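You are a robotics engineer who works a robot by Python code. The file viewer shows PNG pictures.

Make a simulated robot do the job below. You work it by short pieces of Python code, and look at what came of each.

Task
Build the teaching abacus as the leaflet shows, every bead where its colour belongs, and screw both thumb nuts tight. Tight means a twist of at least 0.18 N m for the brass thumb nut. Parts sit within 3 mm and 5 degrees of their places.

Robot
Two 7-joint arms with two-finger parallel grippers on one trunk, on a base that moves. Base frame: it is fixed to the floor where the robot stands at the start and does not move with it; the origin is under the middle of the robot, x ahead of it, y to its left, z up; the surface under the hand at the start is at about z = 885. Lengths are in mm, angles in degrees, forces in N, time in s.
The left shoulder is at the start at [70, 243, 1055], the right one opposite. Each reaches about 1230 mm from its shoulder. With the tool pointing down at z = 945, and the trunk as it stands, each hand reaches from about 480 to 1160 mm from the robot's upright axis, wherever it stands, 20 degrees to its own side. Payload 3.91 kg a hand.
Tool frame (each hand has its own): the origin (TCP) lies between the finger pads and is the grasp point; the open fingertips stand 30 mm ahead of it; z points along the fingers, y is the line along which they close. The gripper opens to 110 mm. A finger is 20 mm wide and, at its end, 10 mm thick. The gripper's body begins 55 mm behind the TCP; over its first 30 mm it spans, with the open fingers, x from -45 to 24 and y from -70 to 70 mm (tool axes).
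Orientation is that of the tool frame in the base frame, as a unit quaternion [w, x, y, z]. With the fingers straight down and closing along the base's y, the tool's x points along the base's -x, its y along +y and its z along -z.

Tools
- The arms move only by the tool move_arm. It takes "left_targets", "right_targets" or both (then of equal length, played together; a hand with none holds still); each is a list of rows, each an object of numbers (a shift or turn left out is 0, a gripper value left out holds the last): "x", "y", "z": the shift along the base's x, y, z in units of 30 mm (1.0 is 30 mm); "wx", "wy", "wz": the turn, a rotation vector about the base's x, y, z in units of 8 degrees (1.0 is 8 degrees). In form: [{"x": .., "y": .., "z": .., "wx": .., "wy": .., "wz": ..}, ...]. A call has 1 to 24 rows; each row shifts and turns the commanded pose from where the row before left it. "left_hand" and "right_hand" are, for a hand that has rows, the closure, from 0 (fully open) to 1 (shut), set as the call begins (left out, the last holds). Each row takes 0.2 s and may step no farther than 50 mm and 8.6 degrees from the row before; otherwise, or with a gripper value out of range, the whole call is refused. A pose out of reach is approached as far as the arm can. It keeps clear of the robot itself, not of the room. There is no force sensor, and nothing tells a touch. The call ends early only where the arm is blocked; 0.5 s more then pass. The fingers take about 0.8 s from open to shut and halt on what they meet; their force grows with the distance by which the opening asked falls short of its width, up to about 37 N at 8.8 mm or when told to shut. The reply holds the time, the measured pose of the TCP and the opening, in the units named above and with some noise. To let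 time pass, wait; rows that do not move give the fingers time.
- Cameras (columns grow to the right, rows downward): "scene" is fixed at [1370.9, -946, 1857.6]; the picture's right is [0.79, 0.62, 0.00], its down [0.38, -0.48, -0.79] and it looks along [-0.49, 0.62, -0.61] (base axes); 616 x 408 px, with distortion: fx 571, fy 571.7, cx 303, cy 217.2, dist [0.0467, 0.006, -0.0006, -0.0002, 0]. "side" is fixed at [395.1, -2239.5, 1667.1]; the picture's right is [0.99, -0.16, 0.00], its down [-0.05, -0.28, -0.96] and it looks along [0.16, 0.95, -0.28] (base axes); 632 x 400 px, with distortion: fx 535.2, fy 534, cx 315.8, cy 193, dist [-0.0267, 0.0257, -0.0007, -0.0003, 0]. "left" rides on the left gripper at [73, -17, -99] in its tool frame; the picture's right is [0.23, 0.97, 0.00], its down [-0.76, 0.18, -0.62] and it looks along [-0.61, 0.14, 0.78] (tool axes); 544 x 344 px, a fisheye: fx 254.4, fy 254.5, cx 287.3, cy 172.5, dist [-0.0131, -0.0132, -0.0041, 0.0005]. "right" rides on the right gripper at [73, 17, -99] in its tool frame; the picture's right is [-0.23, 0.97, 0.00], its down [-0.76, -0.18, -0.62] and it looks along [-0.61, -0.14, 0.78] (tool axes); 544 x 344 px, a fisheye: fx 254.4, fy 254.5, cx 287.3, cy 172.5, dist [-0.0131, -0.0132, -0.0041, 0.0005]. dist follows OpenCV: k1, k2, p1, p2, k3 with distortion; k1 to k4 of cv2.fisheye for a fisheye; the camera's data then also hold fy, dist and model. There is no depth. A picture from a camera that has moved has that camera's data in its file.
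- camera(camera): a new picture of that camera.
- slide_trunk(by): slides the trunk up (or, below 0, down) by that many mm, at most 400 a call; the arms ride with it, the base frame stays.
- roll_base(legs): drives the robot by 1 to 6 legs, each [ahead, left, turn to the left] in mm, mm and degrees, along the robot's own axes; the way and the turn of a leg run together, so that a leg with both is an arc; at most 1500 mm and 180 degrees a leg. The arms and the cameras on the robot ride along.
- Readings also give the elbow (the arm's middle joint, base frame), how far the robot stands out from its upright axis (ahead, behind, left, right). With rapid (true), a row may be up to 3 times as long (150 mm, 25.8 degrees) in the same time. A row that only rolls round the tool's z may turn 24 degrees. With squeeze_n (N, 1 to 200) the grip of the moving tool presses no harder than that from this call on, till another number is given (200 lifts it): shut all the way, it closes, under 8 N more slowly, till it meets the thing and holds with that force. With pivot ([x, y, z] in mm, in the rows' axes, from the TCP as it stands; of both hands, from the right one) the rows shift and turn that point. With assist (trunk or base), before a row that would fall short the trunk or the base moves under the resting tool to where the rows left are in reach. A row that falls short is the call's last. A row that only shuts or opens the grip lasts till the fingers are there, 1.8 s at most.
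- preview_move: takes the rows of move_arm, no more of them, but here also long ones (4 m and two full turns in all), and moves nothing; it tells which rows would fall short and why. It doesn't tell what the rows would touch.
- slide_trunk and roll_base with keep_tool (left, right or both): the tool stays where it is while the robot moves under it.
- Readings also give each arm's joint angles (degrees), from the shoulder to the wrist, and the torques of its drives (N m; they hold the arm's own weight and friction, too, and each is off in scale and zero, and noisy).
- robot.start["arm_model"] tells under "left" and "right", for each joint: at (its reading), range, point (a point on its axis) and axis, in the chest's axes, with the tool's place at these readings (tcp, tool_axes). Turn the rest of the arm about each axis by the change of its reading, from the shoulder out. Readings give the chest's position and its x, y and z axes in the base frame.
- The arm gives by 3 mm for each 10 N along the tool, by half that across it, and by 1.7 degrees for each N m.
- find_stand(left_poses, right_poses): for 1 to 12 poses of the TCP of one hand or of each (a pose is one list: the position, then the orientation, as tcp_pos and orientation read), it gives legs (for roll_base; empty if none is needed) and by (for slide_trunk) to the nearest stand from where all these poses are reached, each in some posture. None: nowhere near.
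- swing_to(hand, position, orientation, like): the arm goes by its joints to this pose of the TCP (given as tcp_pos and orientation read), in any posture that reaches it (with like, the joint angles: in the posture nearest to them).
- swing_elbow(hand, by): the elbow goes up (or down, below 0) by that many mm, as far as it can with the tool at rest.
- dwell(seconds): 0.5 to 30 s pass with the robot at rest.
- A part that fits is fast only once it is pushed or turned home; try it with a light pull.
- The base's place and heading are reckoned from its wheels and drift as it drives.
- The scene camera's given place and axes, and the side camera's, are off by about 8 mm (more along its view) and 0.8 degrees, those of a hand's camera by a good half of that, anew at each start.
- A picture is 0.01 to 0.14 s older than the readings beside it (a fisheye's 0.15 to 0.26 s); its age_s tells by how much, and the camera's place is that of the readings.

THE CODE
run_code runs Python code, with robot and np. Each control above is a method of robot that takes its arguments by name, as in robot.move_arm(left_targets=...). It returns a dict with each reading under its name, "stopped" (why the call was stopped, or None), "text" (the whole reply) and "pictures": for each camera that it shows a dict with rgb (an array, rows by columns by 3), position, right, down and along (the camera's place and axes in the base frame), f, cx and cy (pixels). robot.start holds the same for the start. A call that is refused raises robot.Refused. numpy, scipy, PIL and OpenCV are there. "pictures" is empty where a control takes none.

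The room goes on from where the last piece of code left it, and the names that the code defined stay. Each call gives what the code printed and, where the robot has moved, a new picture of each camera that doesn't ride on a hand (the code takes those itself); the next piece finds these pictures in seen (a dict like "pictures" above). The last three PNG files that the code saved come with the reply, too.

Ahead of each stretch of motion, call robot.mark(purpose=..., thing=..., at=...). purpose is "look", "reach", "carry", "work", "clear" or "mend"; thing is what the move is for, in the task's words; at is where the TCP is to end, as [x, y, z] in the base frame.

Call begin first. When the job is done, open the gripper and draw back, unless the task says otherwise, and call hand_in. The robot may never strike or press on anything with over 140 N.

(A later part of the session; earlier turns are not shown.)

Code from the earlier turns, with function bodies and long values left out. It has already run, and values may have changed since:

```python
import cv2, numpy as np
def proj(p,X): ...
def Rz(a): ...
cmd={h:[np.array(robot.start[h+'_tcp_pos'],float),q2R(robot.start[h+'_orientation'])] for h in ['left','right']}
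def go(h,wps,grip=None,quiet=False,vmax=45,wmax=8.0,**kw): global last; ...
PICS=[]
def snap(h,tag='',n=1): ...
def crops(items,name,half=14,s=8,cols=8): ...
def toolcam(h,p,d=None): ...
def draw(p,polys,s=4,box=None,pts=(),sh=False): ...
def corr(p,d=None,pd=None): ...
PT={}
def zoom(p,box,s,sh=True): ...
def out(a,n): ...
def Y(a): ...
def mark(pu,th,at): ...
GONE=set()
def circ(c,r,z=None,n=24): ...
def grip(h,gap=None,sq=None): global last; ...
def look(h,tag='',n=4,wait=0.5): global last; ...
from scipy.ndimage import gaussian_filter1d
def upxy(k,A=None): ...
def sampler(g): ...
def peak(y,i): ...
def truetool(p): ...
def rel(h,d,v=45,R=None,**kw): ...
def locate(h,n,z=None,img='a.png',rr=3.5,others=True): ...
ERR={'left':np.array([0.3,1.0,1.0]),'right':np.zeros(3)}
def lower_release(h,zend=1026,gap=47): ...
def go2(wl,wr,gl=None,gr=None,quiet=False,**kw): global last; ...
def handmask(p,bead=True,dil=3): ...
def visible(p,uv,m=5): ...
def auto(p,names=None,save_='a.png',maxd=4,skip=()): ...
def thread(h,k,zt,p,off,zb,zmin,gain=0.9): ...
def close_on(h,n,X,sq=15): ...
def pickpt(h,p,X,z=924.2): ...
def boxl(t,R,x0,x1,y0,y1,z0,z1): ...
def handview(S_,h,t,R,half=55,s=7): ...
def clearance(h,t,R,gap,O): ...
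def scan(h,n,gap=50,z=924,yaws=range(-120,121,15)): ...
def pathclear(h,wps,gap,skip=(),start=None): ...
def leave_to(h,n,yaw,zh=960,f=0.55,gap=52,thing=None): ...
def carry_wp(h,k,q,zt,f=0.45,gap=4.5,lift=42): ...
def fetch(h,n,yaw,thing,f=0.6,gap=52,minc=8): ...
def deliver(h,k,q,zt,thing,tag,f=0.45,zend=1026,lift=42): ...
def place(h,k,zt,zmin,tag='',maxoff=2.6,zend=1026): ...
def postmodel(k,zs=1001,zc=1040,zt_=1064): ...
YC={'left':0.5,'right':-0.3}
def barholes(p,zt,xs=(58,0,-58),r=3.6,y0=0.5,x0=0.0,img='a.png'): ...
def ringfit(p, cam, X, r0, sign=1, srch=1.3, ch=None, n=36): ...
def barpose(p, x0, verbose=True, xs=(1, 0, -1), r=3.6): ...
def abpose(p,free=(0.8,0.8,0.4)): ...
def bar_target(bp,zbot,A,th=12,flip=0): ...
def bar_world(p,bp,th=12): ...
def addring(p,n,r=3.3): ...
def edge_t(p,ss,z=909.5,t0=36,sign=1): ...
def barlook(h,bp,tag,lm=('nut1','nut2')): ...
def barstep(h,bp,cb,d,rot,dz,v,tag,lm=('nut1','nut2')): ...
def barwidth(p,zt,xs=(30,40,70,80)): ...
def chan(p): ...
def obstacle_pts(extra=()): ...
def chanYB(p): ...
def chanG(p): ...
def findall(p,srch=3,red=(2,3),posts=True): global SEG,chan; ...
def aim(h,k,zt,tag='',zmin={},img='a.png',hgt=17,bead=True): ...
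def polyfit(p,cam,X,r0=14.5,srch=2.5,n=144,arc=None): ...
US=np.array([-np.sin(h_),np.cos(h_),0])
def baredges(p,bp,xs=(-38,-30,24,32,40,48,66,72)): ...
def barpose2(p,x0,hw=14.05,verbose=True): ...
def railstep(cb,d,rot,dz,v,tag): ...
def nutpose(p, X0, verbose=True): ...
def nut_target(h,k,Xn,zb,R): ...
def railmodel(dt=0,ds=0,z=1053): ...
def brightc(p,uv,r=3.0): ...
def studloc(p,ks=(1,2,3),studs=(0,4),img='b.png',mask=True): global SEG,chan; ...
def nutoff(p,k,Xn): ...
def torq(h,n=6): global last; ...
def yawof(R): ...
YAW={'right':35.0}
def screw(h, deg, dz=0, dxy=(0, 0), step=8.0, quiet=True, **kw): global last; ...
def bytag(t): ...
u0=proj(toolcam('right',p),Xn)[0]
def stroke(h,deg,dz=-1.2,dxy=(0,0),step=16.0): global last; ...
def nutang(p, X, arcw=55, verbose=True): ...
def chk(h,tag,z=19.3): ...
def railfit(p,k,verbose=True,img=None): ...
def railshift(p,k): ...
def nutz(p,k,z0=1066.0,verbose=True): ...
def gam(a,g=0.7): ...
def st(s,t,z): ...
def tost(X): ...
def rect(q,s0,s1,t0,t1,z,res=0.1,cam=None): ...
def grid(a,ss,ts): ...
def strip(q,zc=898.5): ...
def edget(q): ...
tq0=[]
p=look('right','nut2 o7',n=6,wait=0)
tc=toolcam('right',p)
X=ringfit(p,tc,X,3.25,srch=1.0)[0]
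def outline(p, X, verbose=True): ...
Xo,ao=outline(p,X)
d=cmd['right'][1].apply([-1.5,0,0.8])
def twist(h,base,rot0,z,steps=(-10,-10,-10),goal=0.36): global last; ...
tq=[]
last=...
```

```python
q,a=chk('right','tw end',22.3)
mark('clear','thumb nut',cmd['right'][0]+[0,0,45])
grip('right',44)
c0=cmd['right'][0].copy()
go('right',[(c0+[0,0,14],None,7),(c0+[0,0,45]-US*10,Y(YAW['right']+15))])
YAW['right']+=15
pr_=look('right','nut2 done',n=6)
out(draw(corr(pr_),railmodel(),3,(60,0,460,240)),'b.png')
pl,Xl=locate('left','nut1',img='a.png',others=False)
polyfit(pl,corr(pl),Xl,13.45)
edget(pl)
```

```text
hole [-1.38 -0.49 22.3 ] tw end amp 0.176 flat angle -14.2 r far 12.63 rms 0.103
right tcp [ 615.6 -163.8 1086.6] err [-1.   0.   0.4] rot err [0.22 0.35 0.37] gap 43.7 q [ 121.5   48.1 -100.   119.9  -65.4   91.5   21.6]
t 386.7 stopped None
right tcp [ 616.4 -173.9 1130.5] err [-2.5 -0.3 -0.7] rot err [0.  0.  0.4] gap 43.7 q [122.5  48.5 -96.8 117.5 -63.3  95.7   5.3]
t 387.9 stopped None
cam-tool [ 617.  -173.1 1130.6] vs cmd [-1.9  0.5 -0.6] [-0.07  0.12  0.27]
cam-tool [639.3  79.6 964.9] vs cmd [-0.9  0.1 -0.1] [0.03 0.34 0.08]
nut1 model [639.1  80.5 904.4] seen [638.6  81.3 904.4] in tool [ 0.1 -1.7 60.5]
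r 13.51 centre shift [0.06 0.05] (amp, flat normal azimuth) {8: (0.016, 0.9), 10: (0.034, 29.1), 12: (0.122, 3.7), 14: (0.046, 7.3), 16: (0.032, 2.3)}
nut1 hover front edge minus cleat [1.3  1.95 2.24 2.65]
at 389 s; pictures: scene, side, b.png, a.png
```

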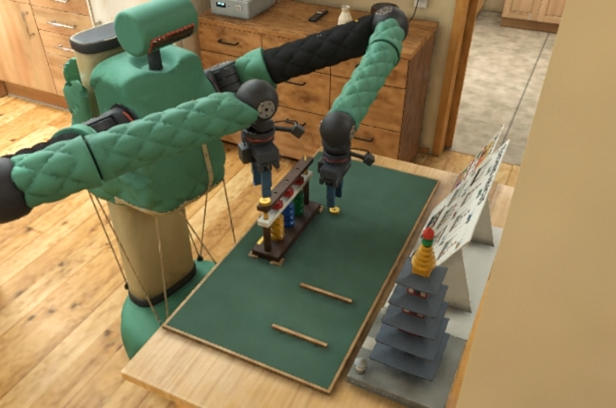

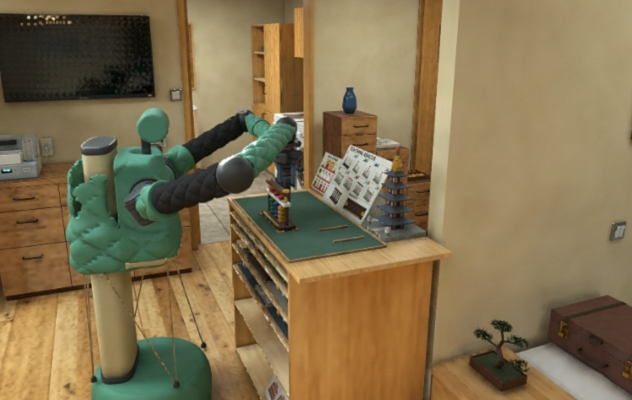

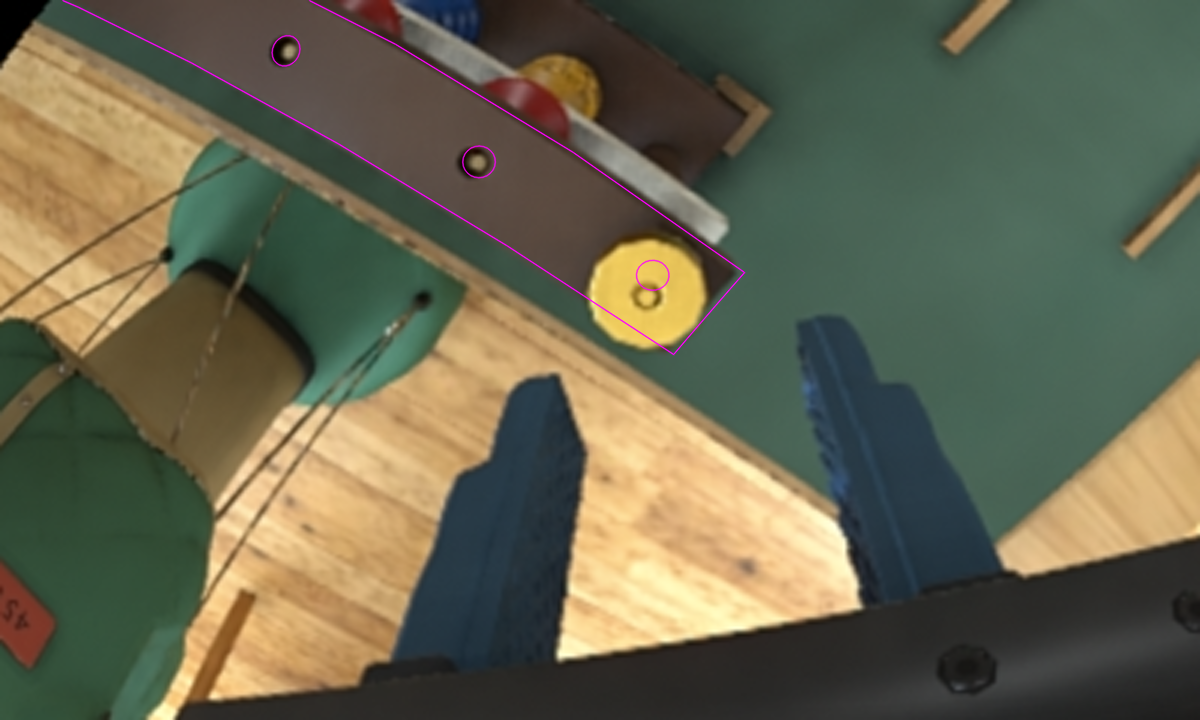

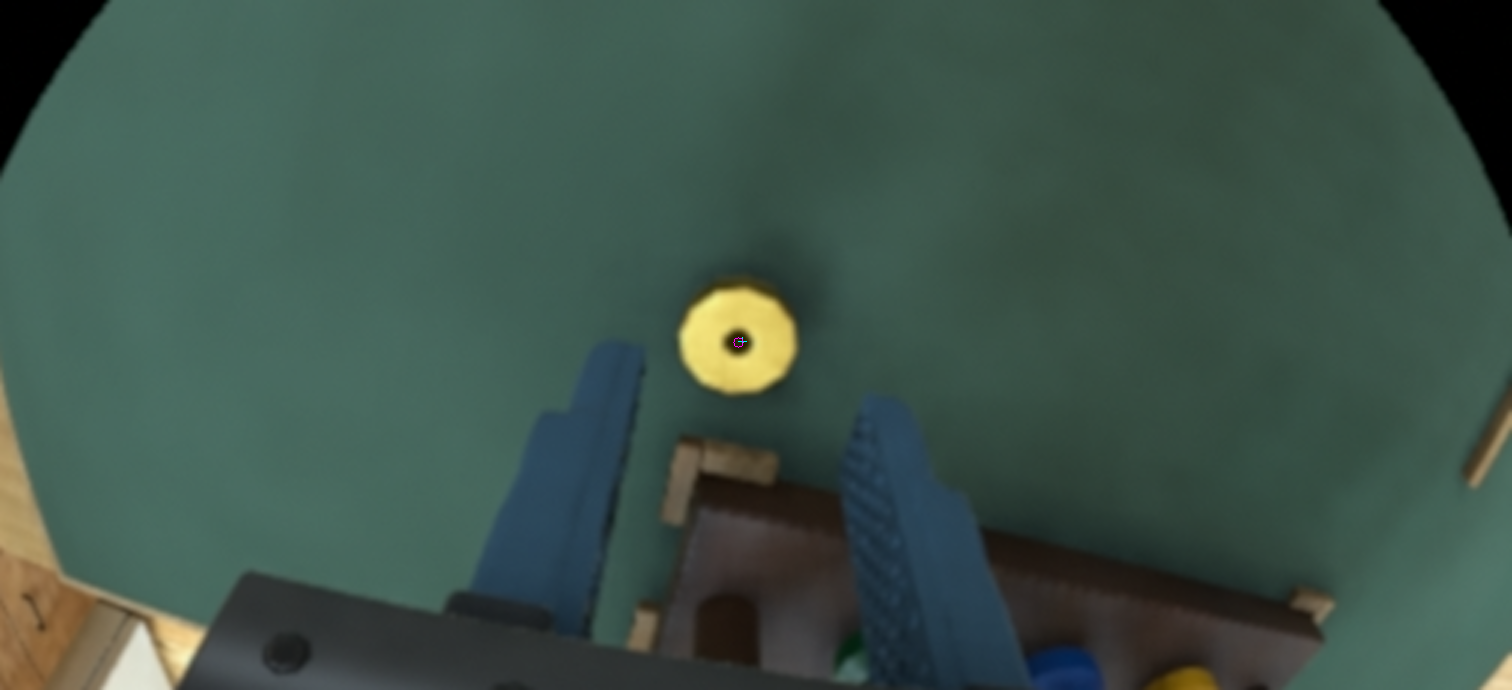

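```python
c=pickpt('left',pl,Xl,923.2);print(c)
mark('reach','thumb nut',c)
go2([(np.array([c[0],c[1],945.]),Y(213),10),(c+[0,0,6],None,8),(c,None,3)],
    [(np.array([600,-270,1160.]),Y(-85)),(np.array([580,-360,1160.]),Y(-55))])
YAW['right']=-55;YAW['left']=213.
p=look('left','nut1 low',n=4)
tc=toolcam('left',p)
X,u=nutpose(p,[0,0.5,19.6]);Xo,ao=outline(p,X)
out(draw(tc,[circ([Xo[0],Xo[1],0],13.45,Xo[2])],5,(200,80,380,220),pts=[Xo,[0,0.5,Xo[2]]]),'a.png')
```

```text
[639.69356666  81.60489452 923.2       ]
left tcp [637.7  81.4 925.7] err [-2.  -0.2  2.5] rot err [-0.07  0.22  0.13] gap 42.1 q [ 115.7   37.8 -112.3  120.   -75.3   74.9  109.4]
right tcp [ 577.2 -359.9 1160.6] err [-2.8  0.1  0.6] rot err [-0.05 -0.1   0.23] gap 43.7 q [120.3  67.3 -89.  119.4 -65.2 108.6 -69. ]
t 391.0 stopped None
cam-tool [637.5  81.  925.3] vs cmd [-2.2 -0.6  2.1] [-0.11  0.21  0.21]
nut hole [ 1.33  0.19 19.6 ] [ 1.22  0.23 19.6 ] r 3.09 px [288.79 143.98]
nut1 low outline centre [ 1.19  0.26 19.6 ] r 13.31 flat angle -1.0 amp 0.14
at 391 s; pictures: scene, side, a.png
```

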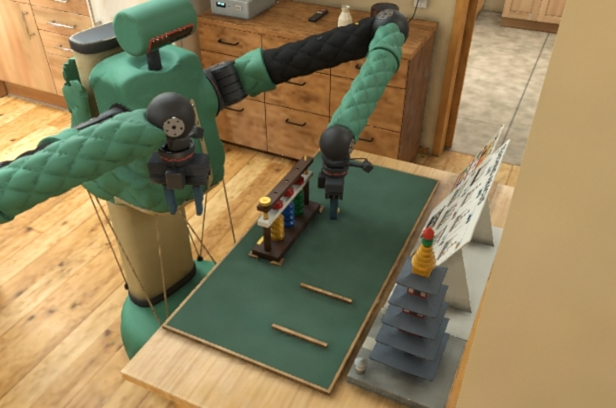

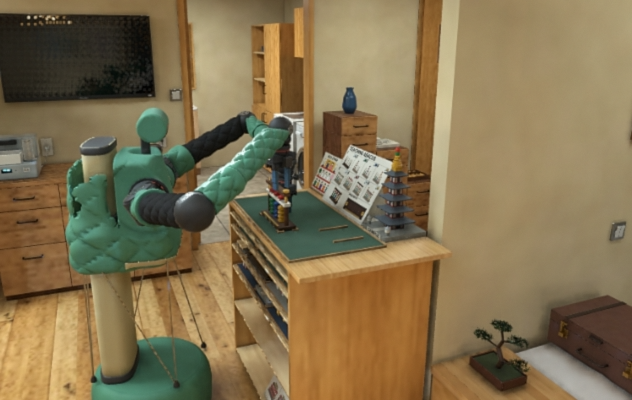

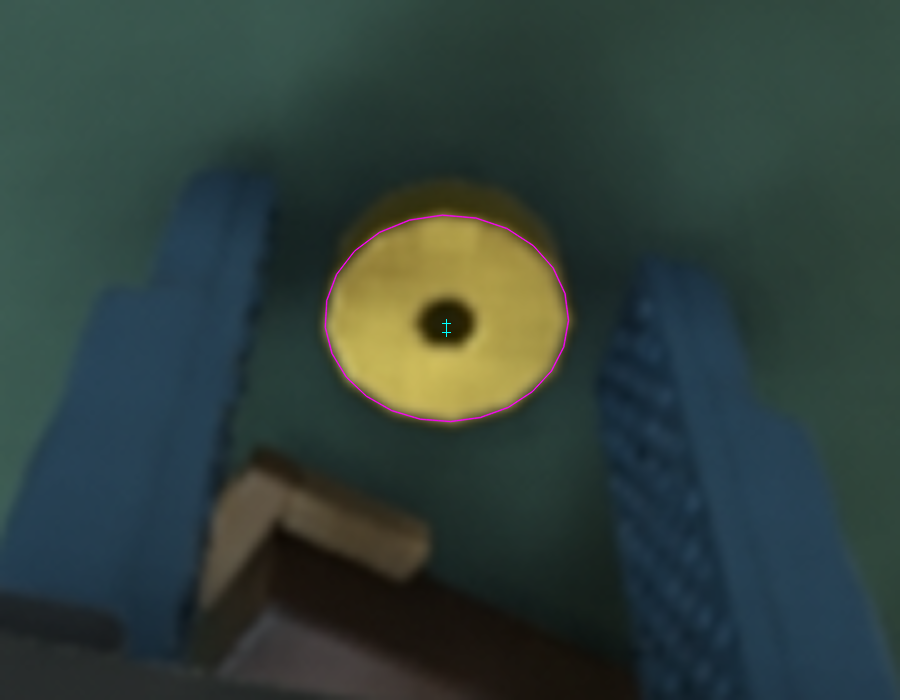

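```python
mark('reach','thumb nut',cmd['left'][0]+[0,0,2])
rel('left',[0.2,0.2,2.0],3,quiet=True)
grip('left',None,28)
assert last['left_finger_gap']>22
pg=look('left','nut1 closed',n=4,wait=0)
zt=truetool(pg)[0][2]-904.44;print('nut top in tool',zt)
X,u=nutpose(pg,[0,0.5,zt]);nutang(pg,X)
mark('carry','thumb nut',cmd['left'][0]+[0,0,25])
rel('left',[0,0,25],9)
p=look('left','nut1 lifted',n=4)
X1,u=nutpose(p,X);nutang(p,X1)
crops([(q_,proj(toolcam('left',p),X1)[0],q_['tag']) for q_ in (pg,p)],'a.png',45,6)
```

```text
left tcp [637.7  81.4 925.6] err [-2.2 -0.4  0.4] rot err [0.12 0.39 0.24] gap 24.9 q [ 115.7   37.8 -112.3  120.   -75.2   75.1  109.4]
t 393.1 stopped None
cam-tool [637.5  81.4 924.9] vs cmd [-2.4 -0.4 -0.3] [0.04 0.38 0.2 ]
nut top in tool 20.446519398225973
nut hole [ 0.16  0.35 20.45] [-0.05  0.45 20.45] r 3.12 px [288.6  144.96]
nut1 closed amp 0.163 flat angle -1.8 r far 13.61 rms 0.069
left tcp [637.4  83.3 950.9] err [-2.5  1.5  0.7] rot err [0.12 0.39 0.24] gap 24.9 q [ 117.    38.1 -110.9  119.6  -73.2   76.9  108.8]
t 394.7 stopped None
cam-tool [637.7  82.5 950. ] vs cmd [-2.2  0.7 -0.2] [0.1  0.34 0.23]
nut hole [ 0.14  0.36 20.45] [-0.06  0.47 20.45] r 3.12 px [288.59 145.  ]
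nut1 lifted amp 0.192 flat angle -1.2 r far 13.57 rms 0.112
at 395 s; pictures: scene, side, a.png
```

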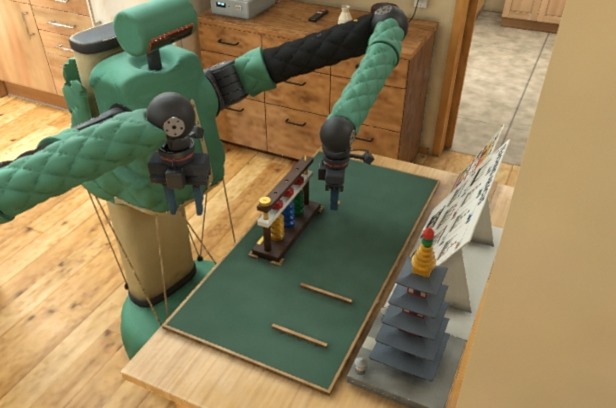

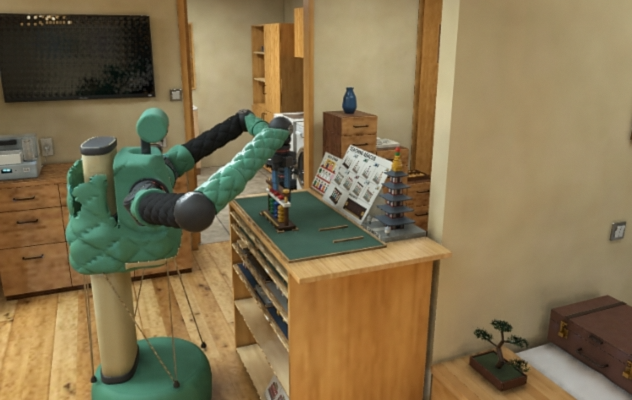

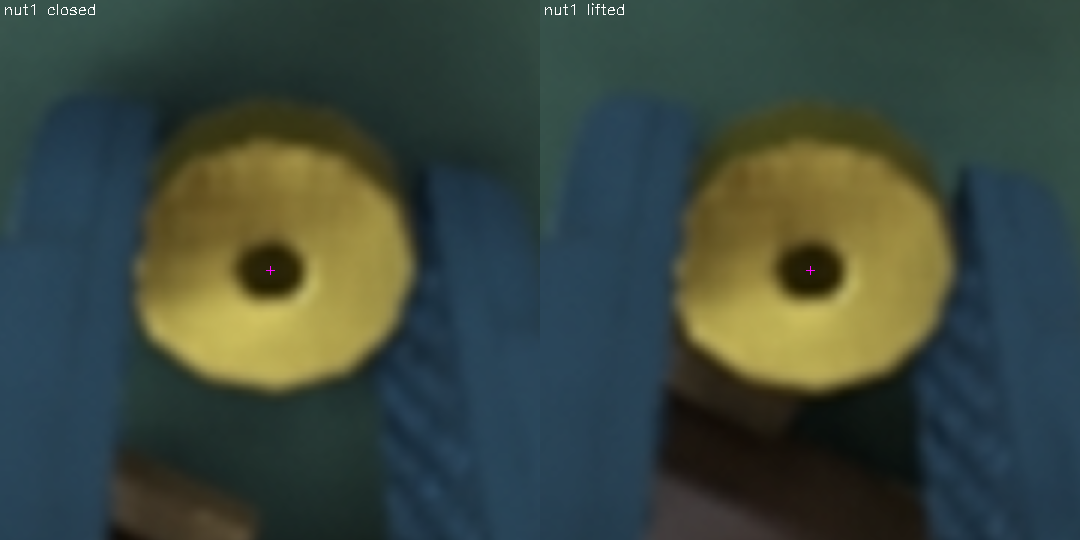

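```python
Xn1=np.array([0.05,0.4,20.5]);GONE.add('nut1') if isinstance(GONE,set) else None
RL=Y(170)
tg=nut_target('left',0,Xn1,1096,RL)+[0.3,1.0,0];print(tg)
c0=cmd['left'][0].copy()
wps=[(np.array([c0[0],c0[1],1035.]),None,28),(np.array([c0[0]-12,c0[1]-5,1112.]),Y(195),28),(np.array([tg[0]+22,tg[1]+10,tg[2]+3]),Y(176),20),(tg,RL,12)]
mark('carry','thumb nut',tg)
go('left',wps);YAW['left']=170.
p=look('left','nut1 high',n=6)
X,u=nutpose(p,Xn1)
studloc(p,ks=(1,2,3),studs=(0,),img='b.png')
nutoff(p,0,Xn1)
out(draw(corr(p),railmodel(),3,(140,20,540,260),pts=[[*upxy(0),1066]]),'a.png')
```

```text
[ 567.06108061   46.59913237 1127.5       ]
left tcp [ 564.1   47.7 1126.6] err [-3.   1.1 -0.9] rot err [0.12 0.1  0.13] gap 24.9 q [124.2  37.  -96.  119.9 -59.4  89.6  71.3]
t 398.3 stopped None
cam-tool [ 564.5   47.1 1126.8] vs cmd [-2.5  0.5 -0.7] [0.08 0.14 0.09]
nut hole [-0.13  0.57 20.5 ] [-0.26  0.54 20.5 ] r 3.24 px [288.86 145.41]
loc [ 0.89  0.28 -0.06  0.03 -0.05  0.07] sd [0.29 0.25 0.34] n 4 0 3 rms 0.48
loc [ 0.91  0.31 -0.02  0.03 -0.05  0.06] sd [0.29 0.25 0.34] n 4 0 3 rms 0.46
{'tip1': array([0.12, 0.2 ]), 'tip2': array([ 0.01, -0.09]), 'tip3': array([ 0.07, -0.33])} []
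need [ 0.7  -0.24] nut bottom 1094.2 true-cmd [-1.55  0.78 -0.76]
at 399 s; pictures: scene, side, b.png, a.png
```

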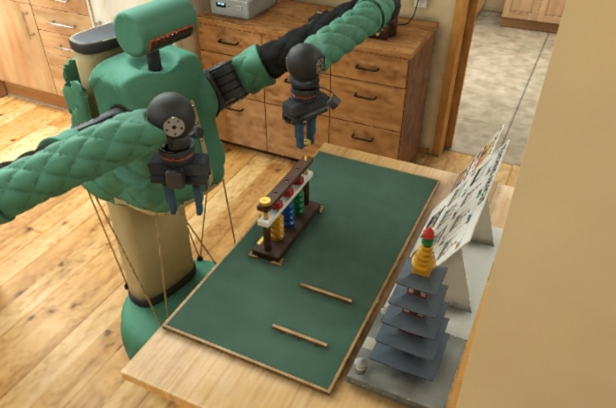

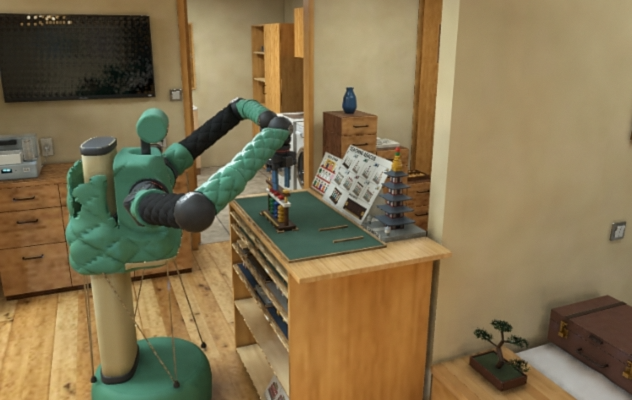

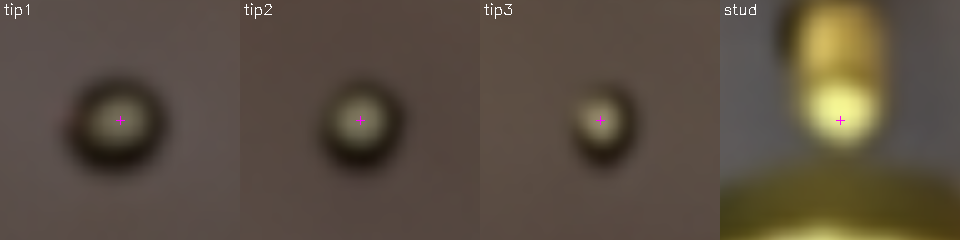

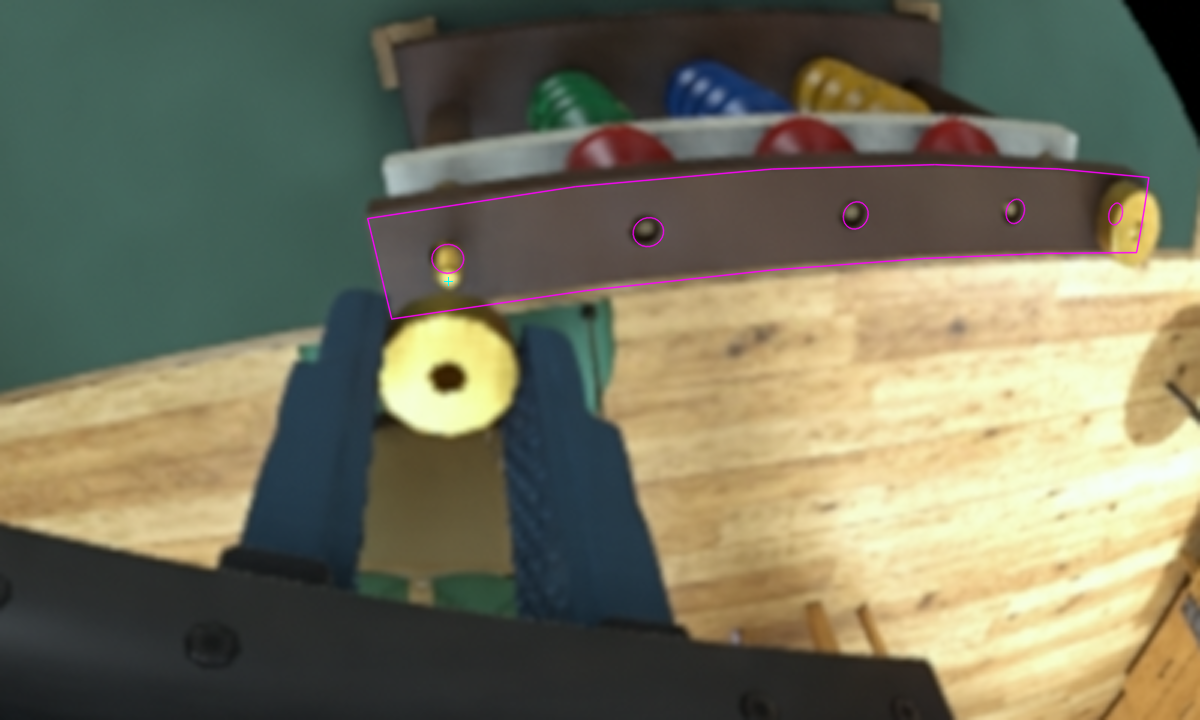

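```python
Xn1=np.array([-0.18,0.55,20.5])
off,zb=nutoff(p,0,Xn1)
c=cmd['left'][0]+[off[0],off[1],1069.0-zb]
mark('carry','thumb nut',c)
go('left',[(c+[0,0,6],None,7),(c,None,3)])
p=look('left','nut1 low2',n=6)
X,u=nutpose(p,Xn1)
studloc(p,ks=(1,2,3),studs=(4,),img='b.png')
nutoff(p,0,Xn1);print(last['left_joint torques'])
out(draw(corr(p),railmodel(),3,(140,20,540,260)),'a.png')
```

```text
need [ 0.95 -0.14] nut bottom 1094.2 true-cmd [-1.55  0.78 -0.76]
left tcp [ 566.7   47.3 1103.3] err [-1.3  0.8  1. ] rot err [0.12 0.1  0.13] gap 24.9 q [122.6  37.2 -96.9 121.1 -61.5  88.1  72. ]
t 400.0 stopped None
cam-tool [ 566.8   47.5 1102.6] vs cmd [-1.2  1.1  0.4] [0.14 0.08 0.11]
nut hole [-0.14  0.59 20.5 ] [-0.25  0.52 20.5 ] r 3.26 px [288.89 145.43]
loc [ 0.54  0.17 -0.55  0.05 -0.03  0.05] sd [0.29 0.3  0.41] n 0 0 3 rms 0.49
loc [ 0.54  0.16 -0.58  0.05 -0.03  0.05] sd [0.29 0.3  0.41] n 0 0 3 rms 0.5
{'tip1': array([0.13, 0.13]), 'tip2': array([-0.15, -0.03]), 'tip3': array([-0.02, -0.27])} []
need [-0.94 -0.52] nut bottom 1069.5 true-cmd [-0.63  1.26 -0.25]
[23.02, -5.77, 6.65, -6.95, 0.31, -1.28, -0.4]
at 401 s; pictures: scene, side, b.png, a.png
```

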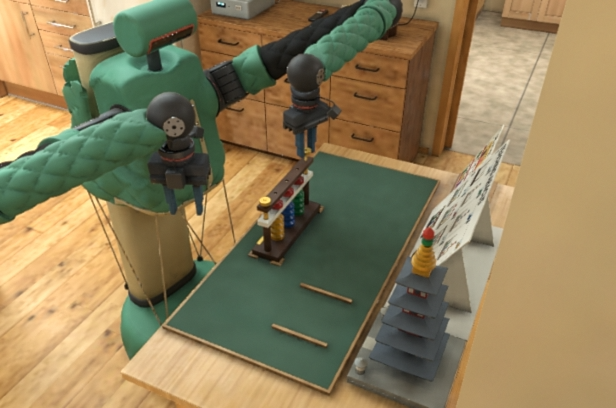

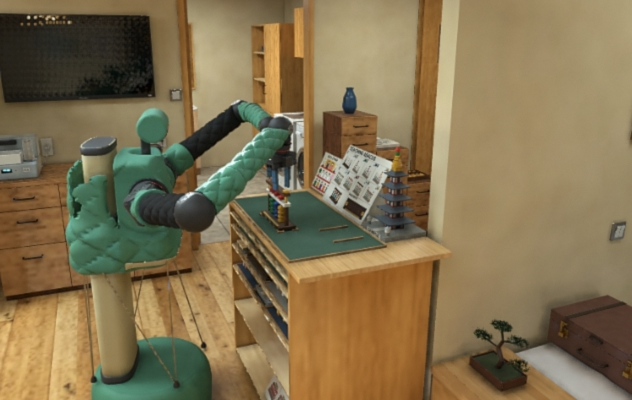

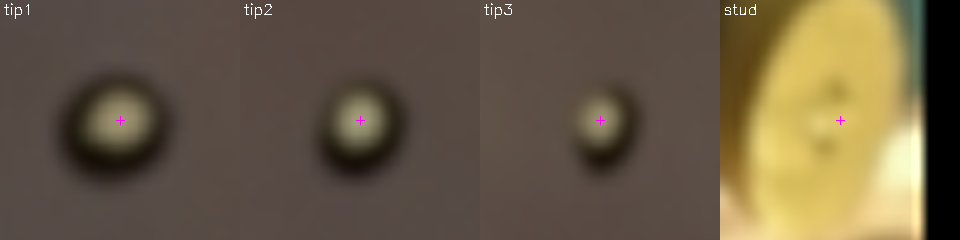

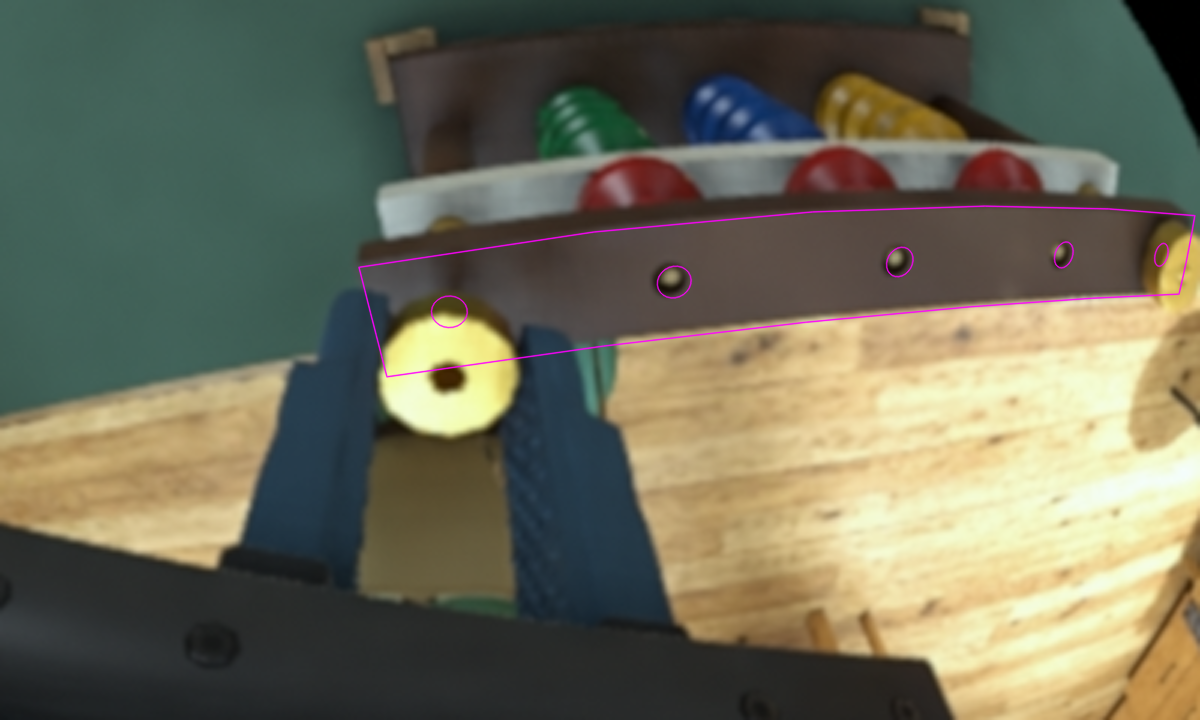

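```python
c=cmd['left'][0]+[-0.75,-0.45,0]
mark('carry','thumb nut',c+[0,0,-15.3])
go('left',[(c+[0,0,-1.5],None,1.5),(c+[0,0,-7],None,1.4)])
p=look('left','nut1 on',n=4)
X,u=nutpose(p,Xn1)
studloc(p,ks=(1,2,3),studs=(),img=None)
off,zb=nutoff(p,0,Xn1);print(last['left_joint torques'])
if zb<1063.8 and np.linalg.norm(X-Xn1)<0.6:
    rel('left',[off[0]*0.6,off[1]*0.6,1054.3-zb],1.7)
    p=look('left','nut1 thread',n=6)
    studloc(p,ks=(1,2,3),studs=(),img=None)
    off,zb=nutoff(p,0,Xn1);print(last['left_joint torques'])
uL=proj(toolcam('left',p),Xn1)[0]
out(zoom(p,(170,60,400,230),4),'a.png')
crops([(q_,uL,q_['tag']) for q_ in PICS[-2:]],'b.png',9,14)
```

```text
left tcp [ 564.7   47.7 1095.5] err [-2.6  1.7  0.2] rot err [0.12 0.1  0.13] gap 24.9 q [122.2  37.2 -97.1 121.6 -62.   87.7  72.3]
t 402.0 stopped None
cam-tool [ 565.3   47.  1095.7] vs cmd [-2.   1.   0.5] [0.1  0.13 0.1 ]
nut hole [-0.15  0.58 20.5 ] [-0.23  0.53 20.5 ] r 3.27 px [288.87 145.45]
loc [ 1.01  0.02 -0.88  0.06 -0.05  0.06] sd [0.28 0.3  0.39] n 0 0 3 rms 0.53
loc [ 1.01  0.02 -0.87  0.06 -0.05  0.06] sd [0.28 0.3  0.39] n 0 0 3 rms 0.55
{'tip1': array([0.12, 0.03]), 'tip2': array([0.01, 0.04]), 'tip3': array([-0.18, -0.34])} []
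need [0.04 0.14] nut bottom 1062.3 true-cmd [-0.85  1.06 -0.47]
[22.7, -4.64, 6.87, -7.5, 0.35, -1.1, -0.18]
left tcp [ 565.5   47.8 1088.6] err [-1.8  1.7  1.3] rot err [0.13 0.22 0.13] gap 24.3 q [121.7  37.2 -97.3 121.9 -62.5  87.4  72.5]
t 403.9 stopped None
cam-tool [ 565.5   46.9 1089.1] vs cmd [-1.8  0.8  1.8] [0.11 0.17 0.14]
loc [ 0.64  0.61 -0.66  0.07 -0.03  0.04] sd [0.28 0.29 0.38] n 0 0 3 rms 0.46
loc [ 0.64  0.62 -0.65  0.07 -0.03  0.05] sd [0.28 0.29 0.38] n 0 0 3 rms 0.48
{'tip1': array([-0.07,  0.15]), 'tip2': array([ 0.09, -0.11]), 'tip3': array([-0.12, -0.24])} []
need [ 0.27 -0.32] nut bottom 1055.9 true-cmd [-1.06  1.43  1.11]
[20.38, -5.98, 5.98, -7.36, 0.16, -1.51, -0.3]
at 404 s; pictures: scene, side, a.png, b.png
```

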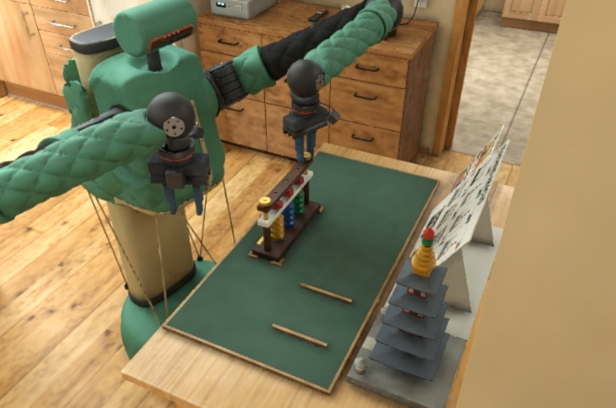

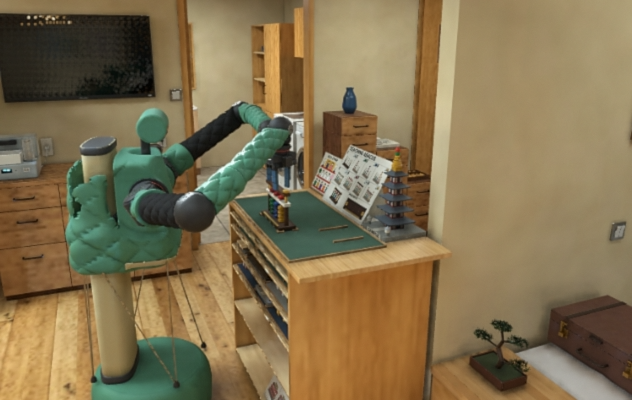

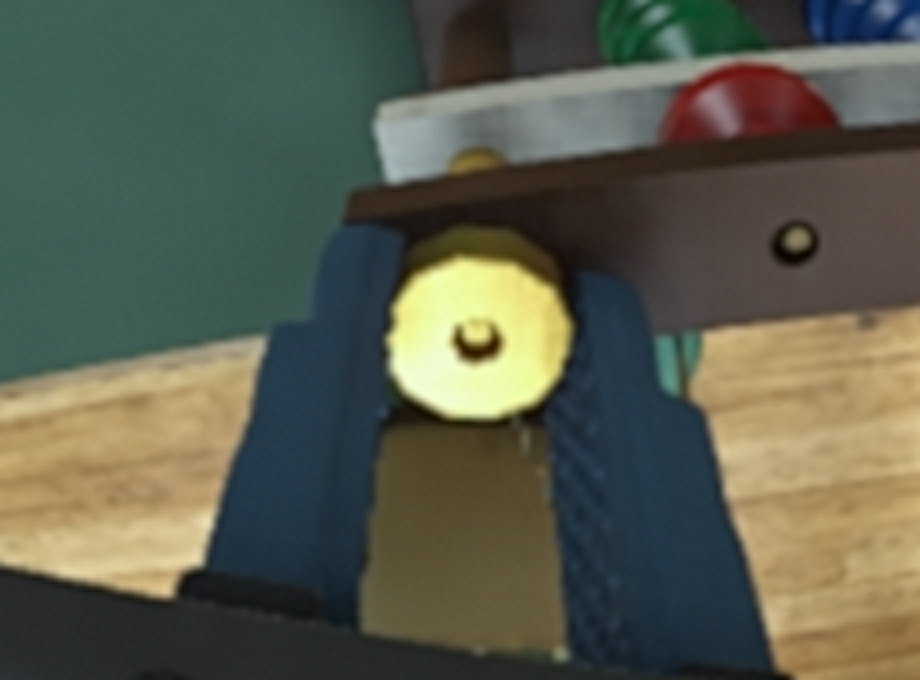

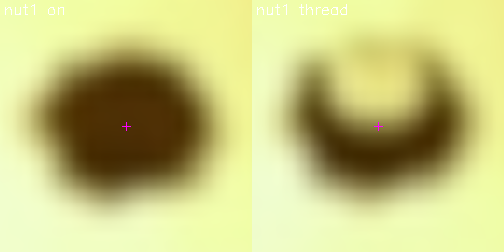

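```python
pv=robot.preview_move(left_targets=[dict(wz=-242/16/8.) for i in range(16)]);print(pv['text'][:400])
def chk2(h,tag,z):
    q=snap(h,tag,3);q['gap']=last[h+'_finger_gap'];tc=toolcam(h,q);X=np.array([0,YC[h],z])
    X=ringfit(q,tc,X,3.25,srch=1.6)[0];X=ringfit(q,tc,X,3.25,srch=0.9)[0]
    print('  hole',np.round(X,2),end=' ');return q,X,nutang(q,X)
q,X,a0=chk2('left','n1 g1',20.5)
mark('work','thumb nut',cmd['left'][0]+[0,0,-0.3])
r=stroke('left',-242,dz=-0.3,dxy=(0.1,-0.1),step=13)
p=look('left','n1 s1',n=6)
q,X,a=chk2('left','n1 s1b',20.5)
out(zoom(p,(120,20,450,300),3),'a.png')
crops([(bytag(t),uL,t) for t in ('nut1 thread','n1 s1')],'b.png',9,14)
```

```text
every row is in reach
  hole [ 0.22  0.49 20.5 ] n1 g1 amp 0.255 flat angle -10.5 r far 13.7 rms 0.233
yaw -72.0 err [-2.   0.2  1.5] rot [-0.39 -0.14 -0.02] z 1088.5 gap 24.3 q7 -161.9 tq [24.23, 1.25, 6.21, -3.6, 0.17, -0.58, -0.34] t 408.6
cam-tool [ 564.6   46.1 1088. ] vs cmd [-2.8  0.1  1.1] [-0.31 -0.16 -0.01]
  hole [ 0.53  0.38 20.5 ] n1 s1b amp 0.136 flat angle -9.0 r far 13.52 rms 0.135
at 409 s; pictures: scene, side, a.png, b.png
```

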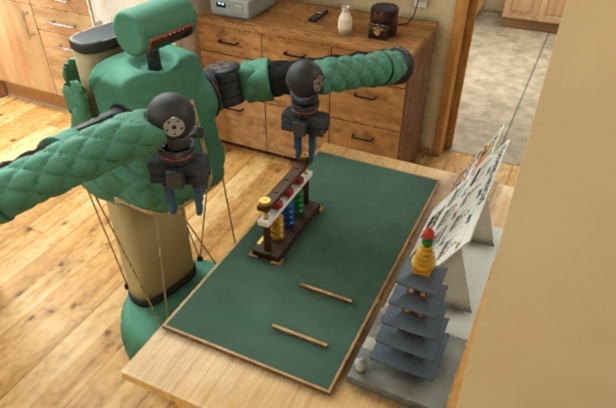

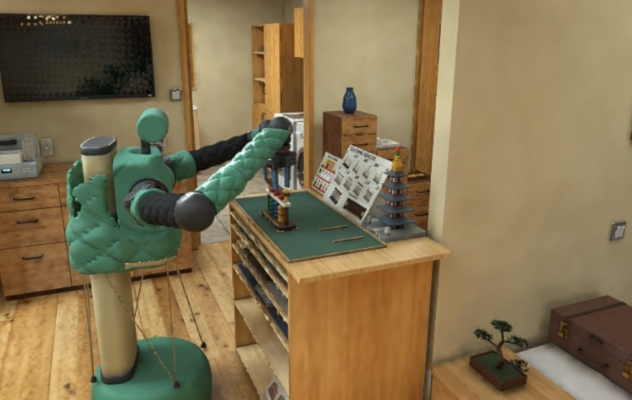

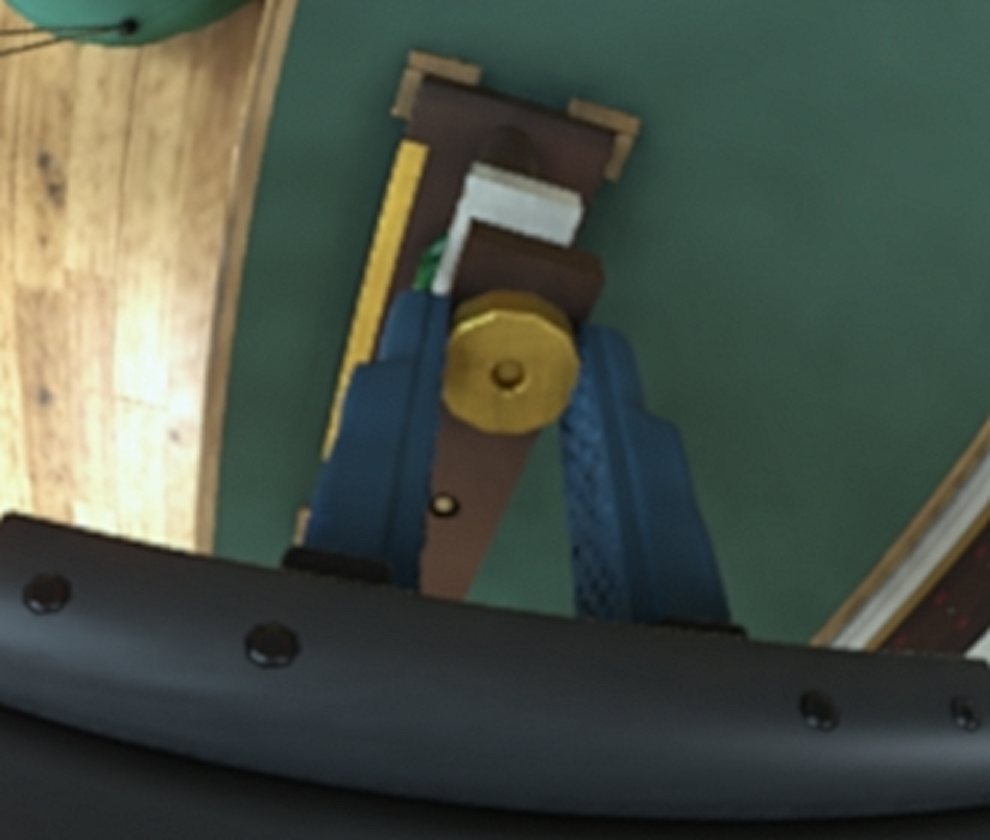

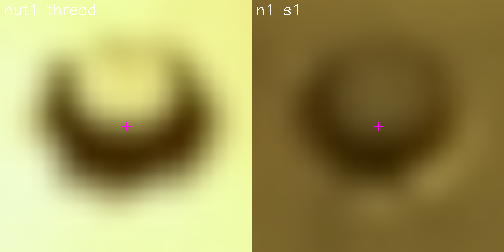

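```python
def rollback(h,deg,zup=1091.0,zend=1087.8,dxy=(0,0),step=22):
    global last
    z=cmd[h][0][2]
    rows=[dict(z=(zup-z)/30,wz=0.5)]
    rest=deg-4-8;n=int(np.ceil(rest/step));rows+=[dict(wz=rest/n/8.0) for i in range(n)]
    rows+=[dict(wz=1.0,x=dxy[0]/30,y=dxy[1]/30),dict(z=(zend-zup)/30)]
    r=robot.move_arm(**{h+'_targets':rows});last=r
    assert not r['stopped'],r['text']
    cmd[h]=[cmd[h][0]+[dxy[0],dxy[1],zend-z],Rz(deg)*cmd[h][1]];YAW[h]+=deg
    print('yaw',round(YAW[h],1),'err',(np.array(r[h+'_tcp_pos'])-cmd[h][0]).round(1),'z',r[h+'_tcp_pos'][2],'gap',r[h+'_finger_gap'],'q',r[h+'_joint angles'],'tq7',r[h+'_joint torques'][6],'t',r['t'])
mark('reach','thumb nut',[*cmd['left'][0][:2],1087.8])
grip('left',42)
rollback('left',333)
p=look('left','n1 back1',n=6)
q,X,a=chk2('left','n1 back1b',truetool(p)[0][2]-1067.6);outline(p,X)
out(zoom(p,(170,60,400,230),4),'a.png')
crops([(bytag(t),uL,t) for t in ('nut1 thread','n1 s1','n1 back1')],'b.png',9,14)
```

```text
left tcp [ 565.9   47.6 1087. ] err [-1.5  1.6  0. ] rot err [-0.32 -0.05 -0.02] gap 42.1 q [  99.3   35.8  -72.5  122.3  -71.3  104.5 -162. ]
t 409.9 stopped None
yaw 261.0 err [-1.1  1.6  0. ] z 1087.8 gap 42.1 q [139.6, 32.6, -117.7, 121.9, -52.9, 73.2, 154.3] tq7 -0.34 t 413.9
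cam-tool [ 566.1   47.6 1087.3] vs cmd [-1.3  1.6 -0.5] [-0.07  0.3  -0.1 ]
  hole [-0.37 -0.08 19.68] n1 back1b amp 0.117 flat angle -5.1 r far 13.55 rms 0.082
n1 back1 outline centre [-0.55  0.12 19.68] r 13.34 flat angle -4.2 amp 0.12
at 414 s; pictures: scene, side, a.png, b.png
```

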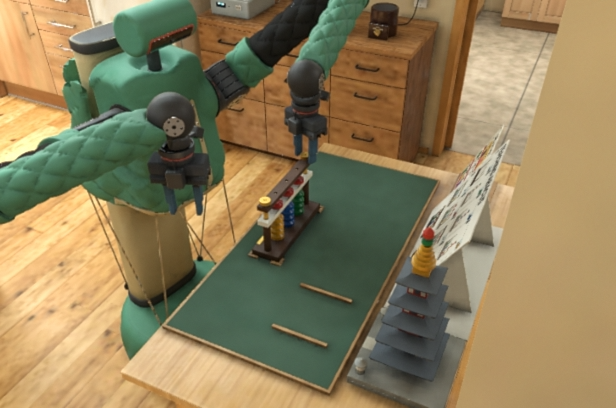

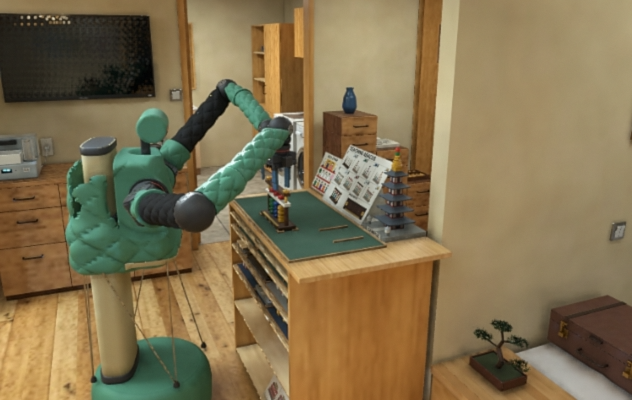

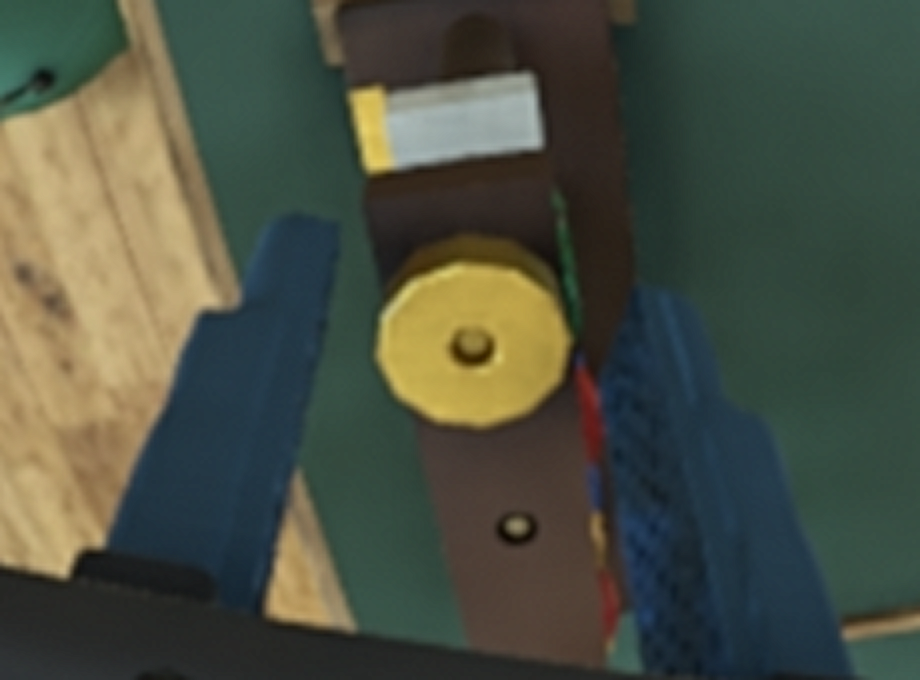

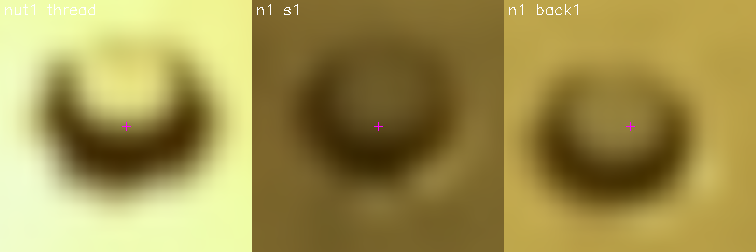

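```python
def cycle(n,ztop,deg=-333,back=True):
    global p
    mark('work','thumb nut',cmd['left'][0]+[0,0,-0.7])
    grip('left',None,28)
    assert last['left_finger_gap']>22
    q,X,a0=chk2('left','n1 g%d'%n,1088-ztop)
    assert abs(X[0])<2.2
    r=stroke('left',deg,dz=-0.7,dxy=(-0.15,-0.1),step=15)
    q,X,a=chk2('left','n1 s%d'%n,1088-ztop)
    assert last['left_finger_gap']>22 and abs(X[0])<2.5
    if not back: return
    mark('reach','thumb nut',[*cmd['left'][0][:2],1087.9])
    grip('left',42)
    rollback('left',333-np.clip(a+5,-3,6),zend=1087.9)
    p=look('left','n1 back%d'%n,n=6)
    q,X,a=chk2('left','n1 back%db'%n,truetool(p)[0][2]-ztop+0.8);return outline(p,X)
cycle(2,1067.4)
out(zoom(p,(170,60,400,230),4),'a.png')
crops([(bytag(t),uL,t) for t in ('n1 back1','n1 s2','n1 back2')],'b.png',9,14)
```

```text
left tcp [ 565.2   47.  1088.7] err [-2.2  1.   0.9] rot err [ 0.1   0.24 -0.17] gap 25.5 q [ 139.6   32.6 -117.7  122.   -53.1   73.1  154.3]
t 415.5 stopped None
  hole [-1.15  0.48 20.6 ] n1 g2 amp 0.134 flat angle -6.8 r far 13.69 rms 0.081
yaw -72.0 err [-2.1  1.2 -0.7] rot [ 0.09 -0.07 -0.18] z 1086.4 gap 25.4 q7 -162.2 tq [24.96, 0.6, 6.92, -4.61, 0.42, -0.73, -0.11] t 420.6
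  hole [-1.06  0.51 20.6 ] n1 s2 amp 0.083 flat angle -9.4 r far 13.75 rms 0.105
left tcp [ 565.5   46.3 1087.7] err [-1.7  0.4  0.6] rot err [ 0.19 -0.13 -0.27] gap 41.6 q [ 100.2   35.7  -73.   122.   -70.8  104.5 -162.2]
t 421.1 stopped None
yaw 264.0 err [-1.2  3.   0.6] z 1088.5 gap 41.6 q [140.3, 32.4, -118.4, 122.0, -52.7, 72.6, 157.1] tq7 -0.33 t 425.1
cam-tool [ 565.1   47.5 1087.8] vs cmd [-2.2  1.6 -0.1] [-0.09  0.16  0.14]
  hole [-1.06  0.44 21.24] n1 back2b amp 0.08 flat angle -1.1 r far 13.71 rms 0.094
n1 back2 outline centre [-1.21  0.46 21.24] r 13.51 flat angle -0.5 amp 0.17
at 426 s; pictures: scene, side, a.png, b.png
```

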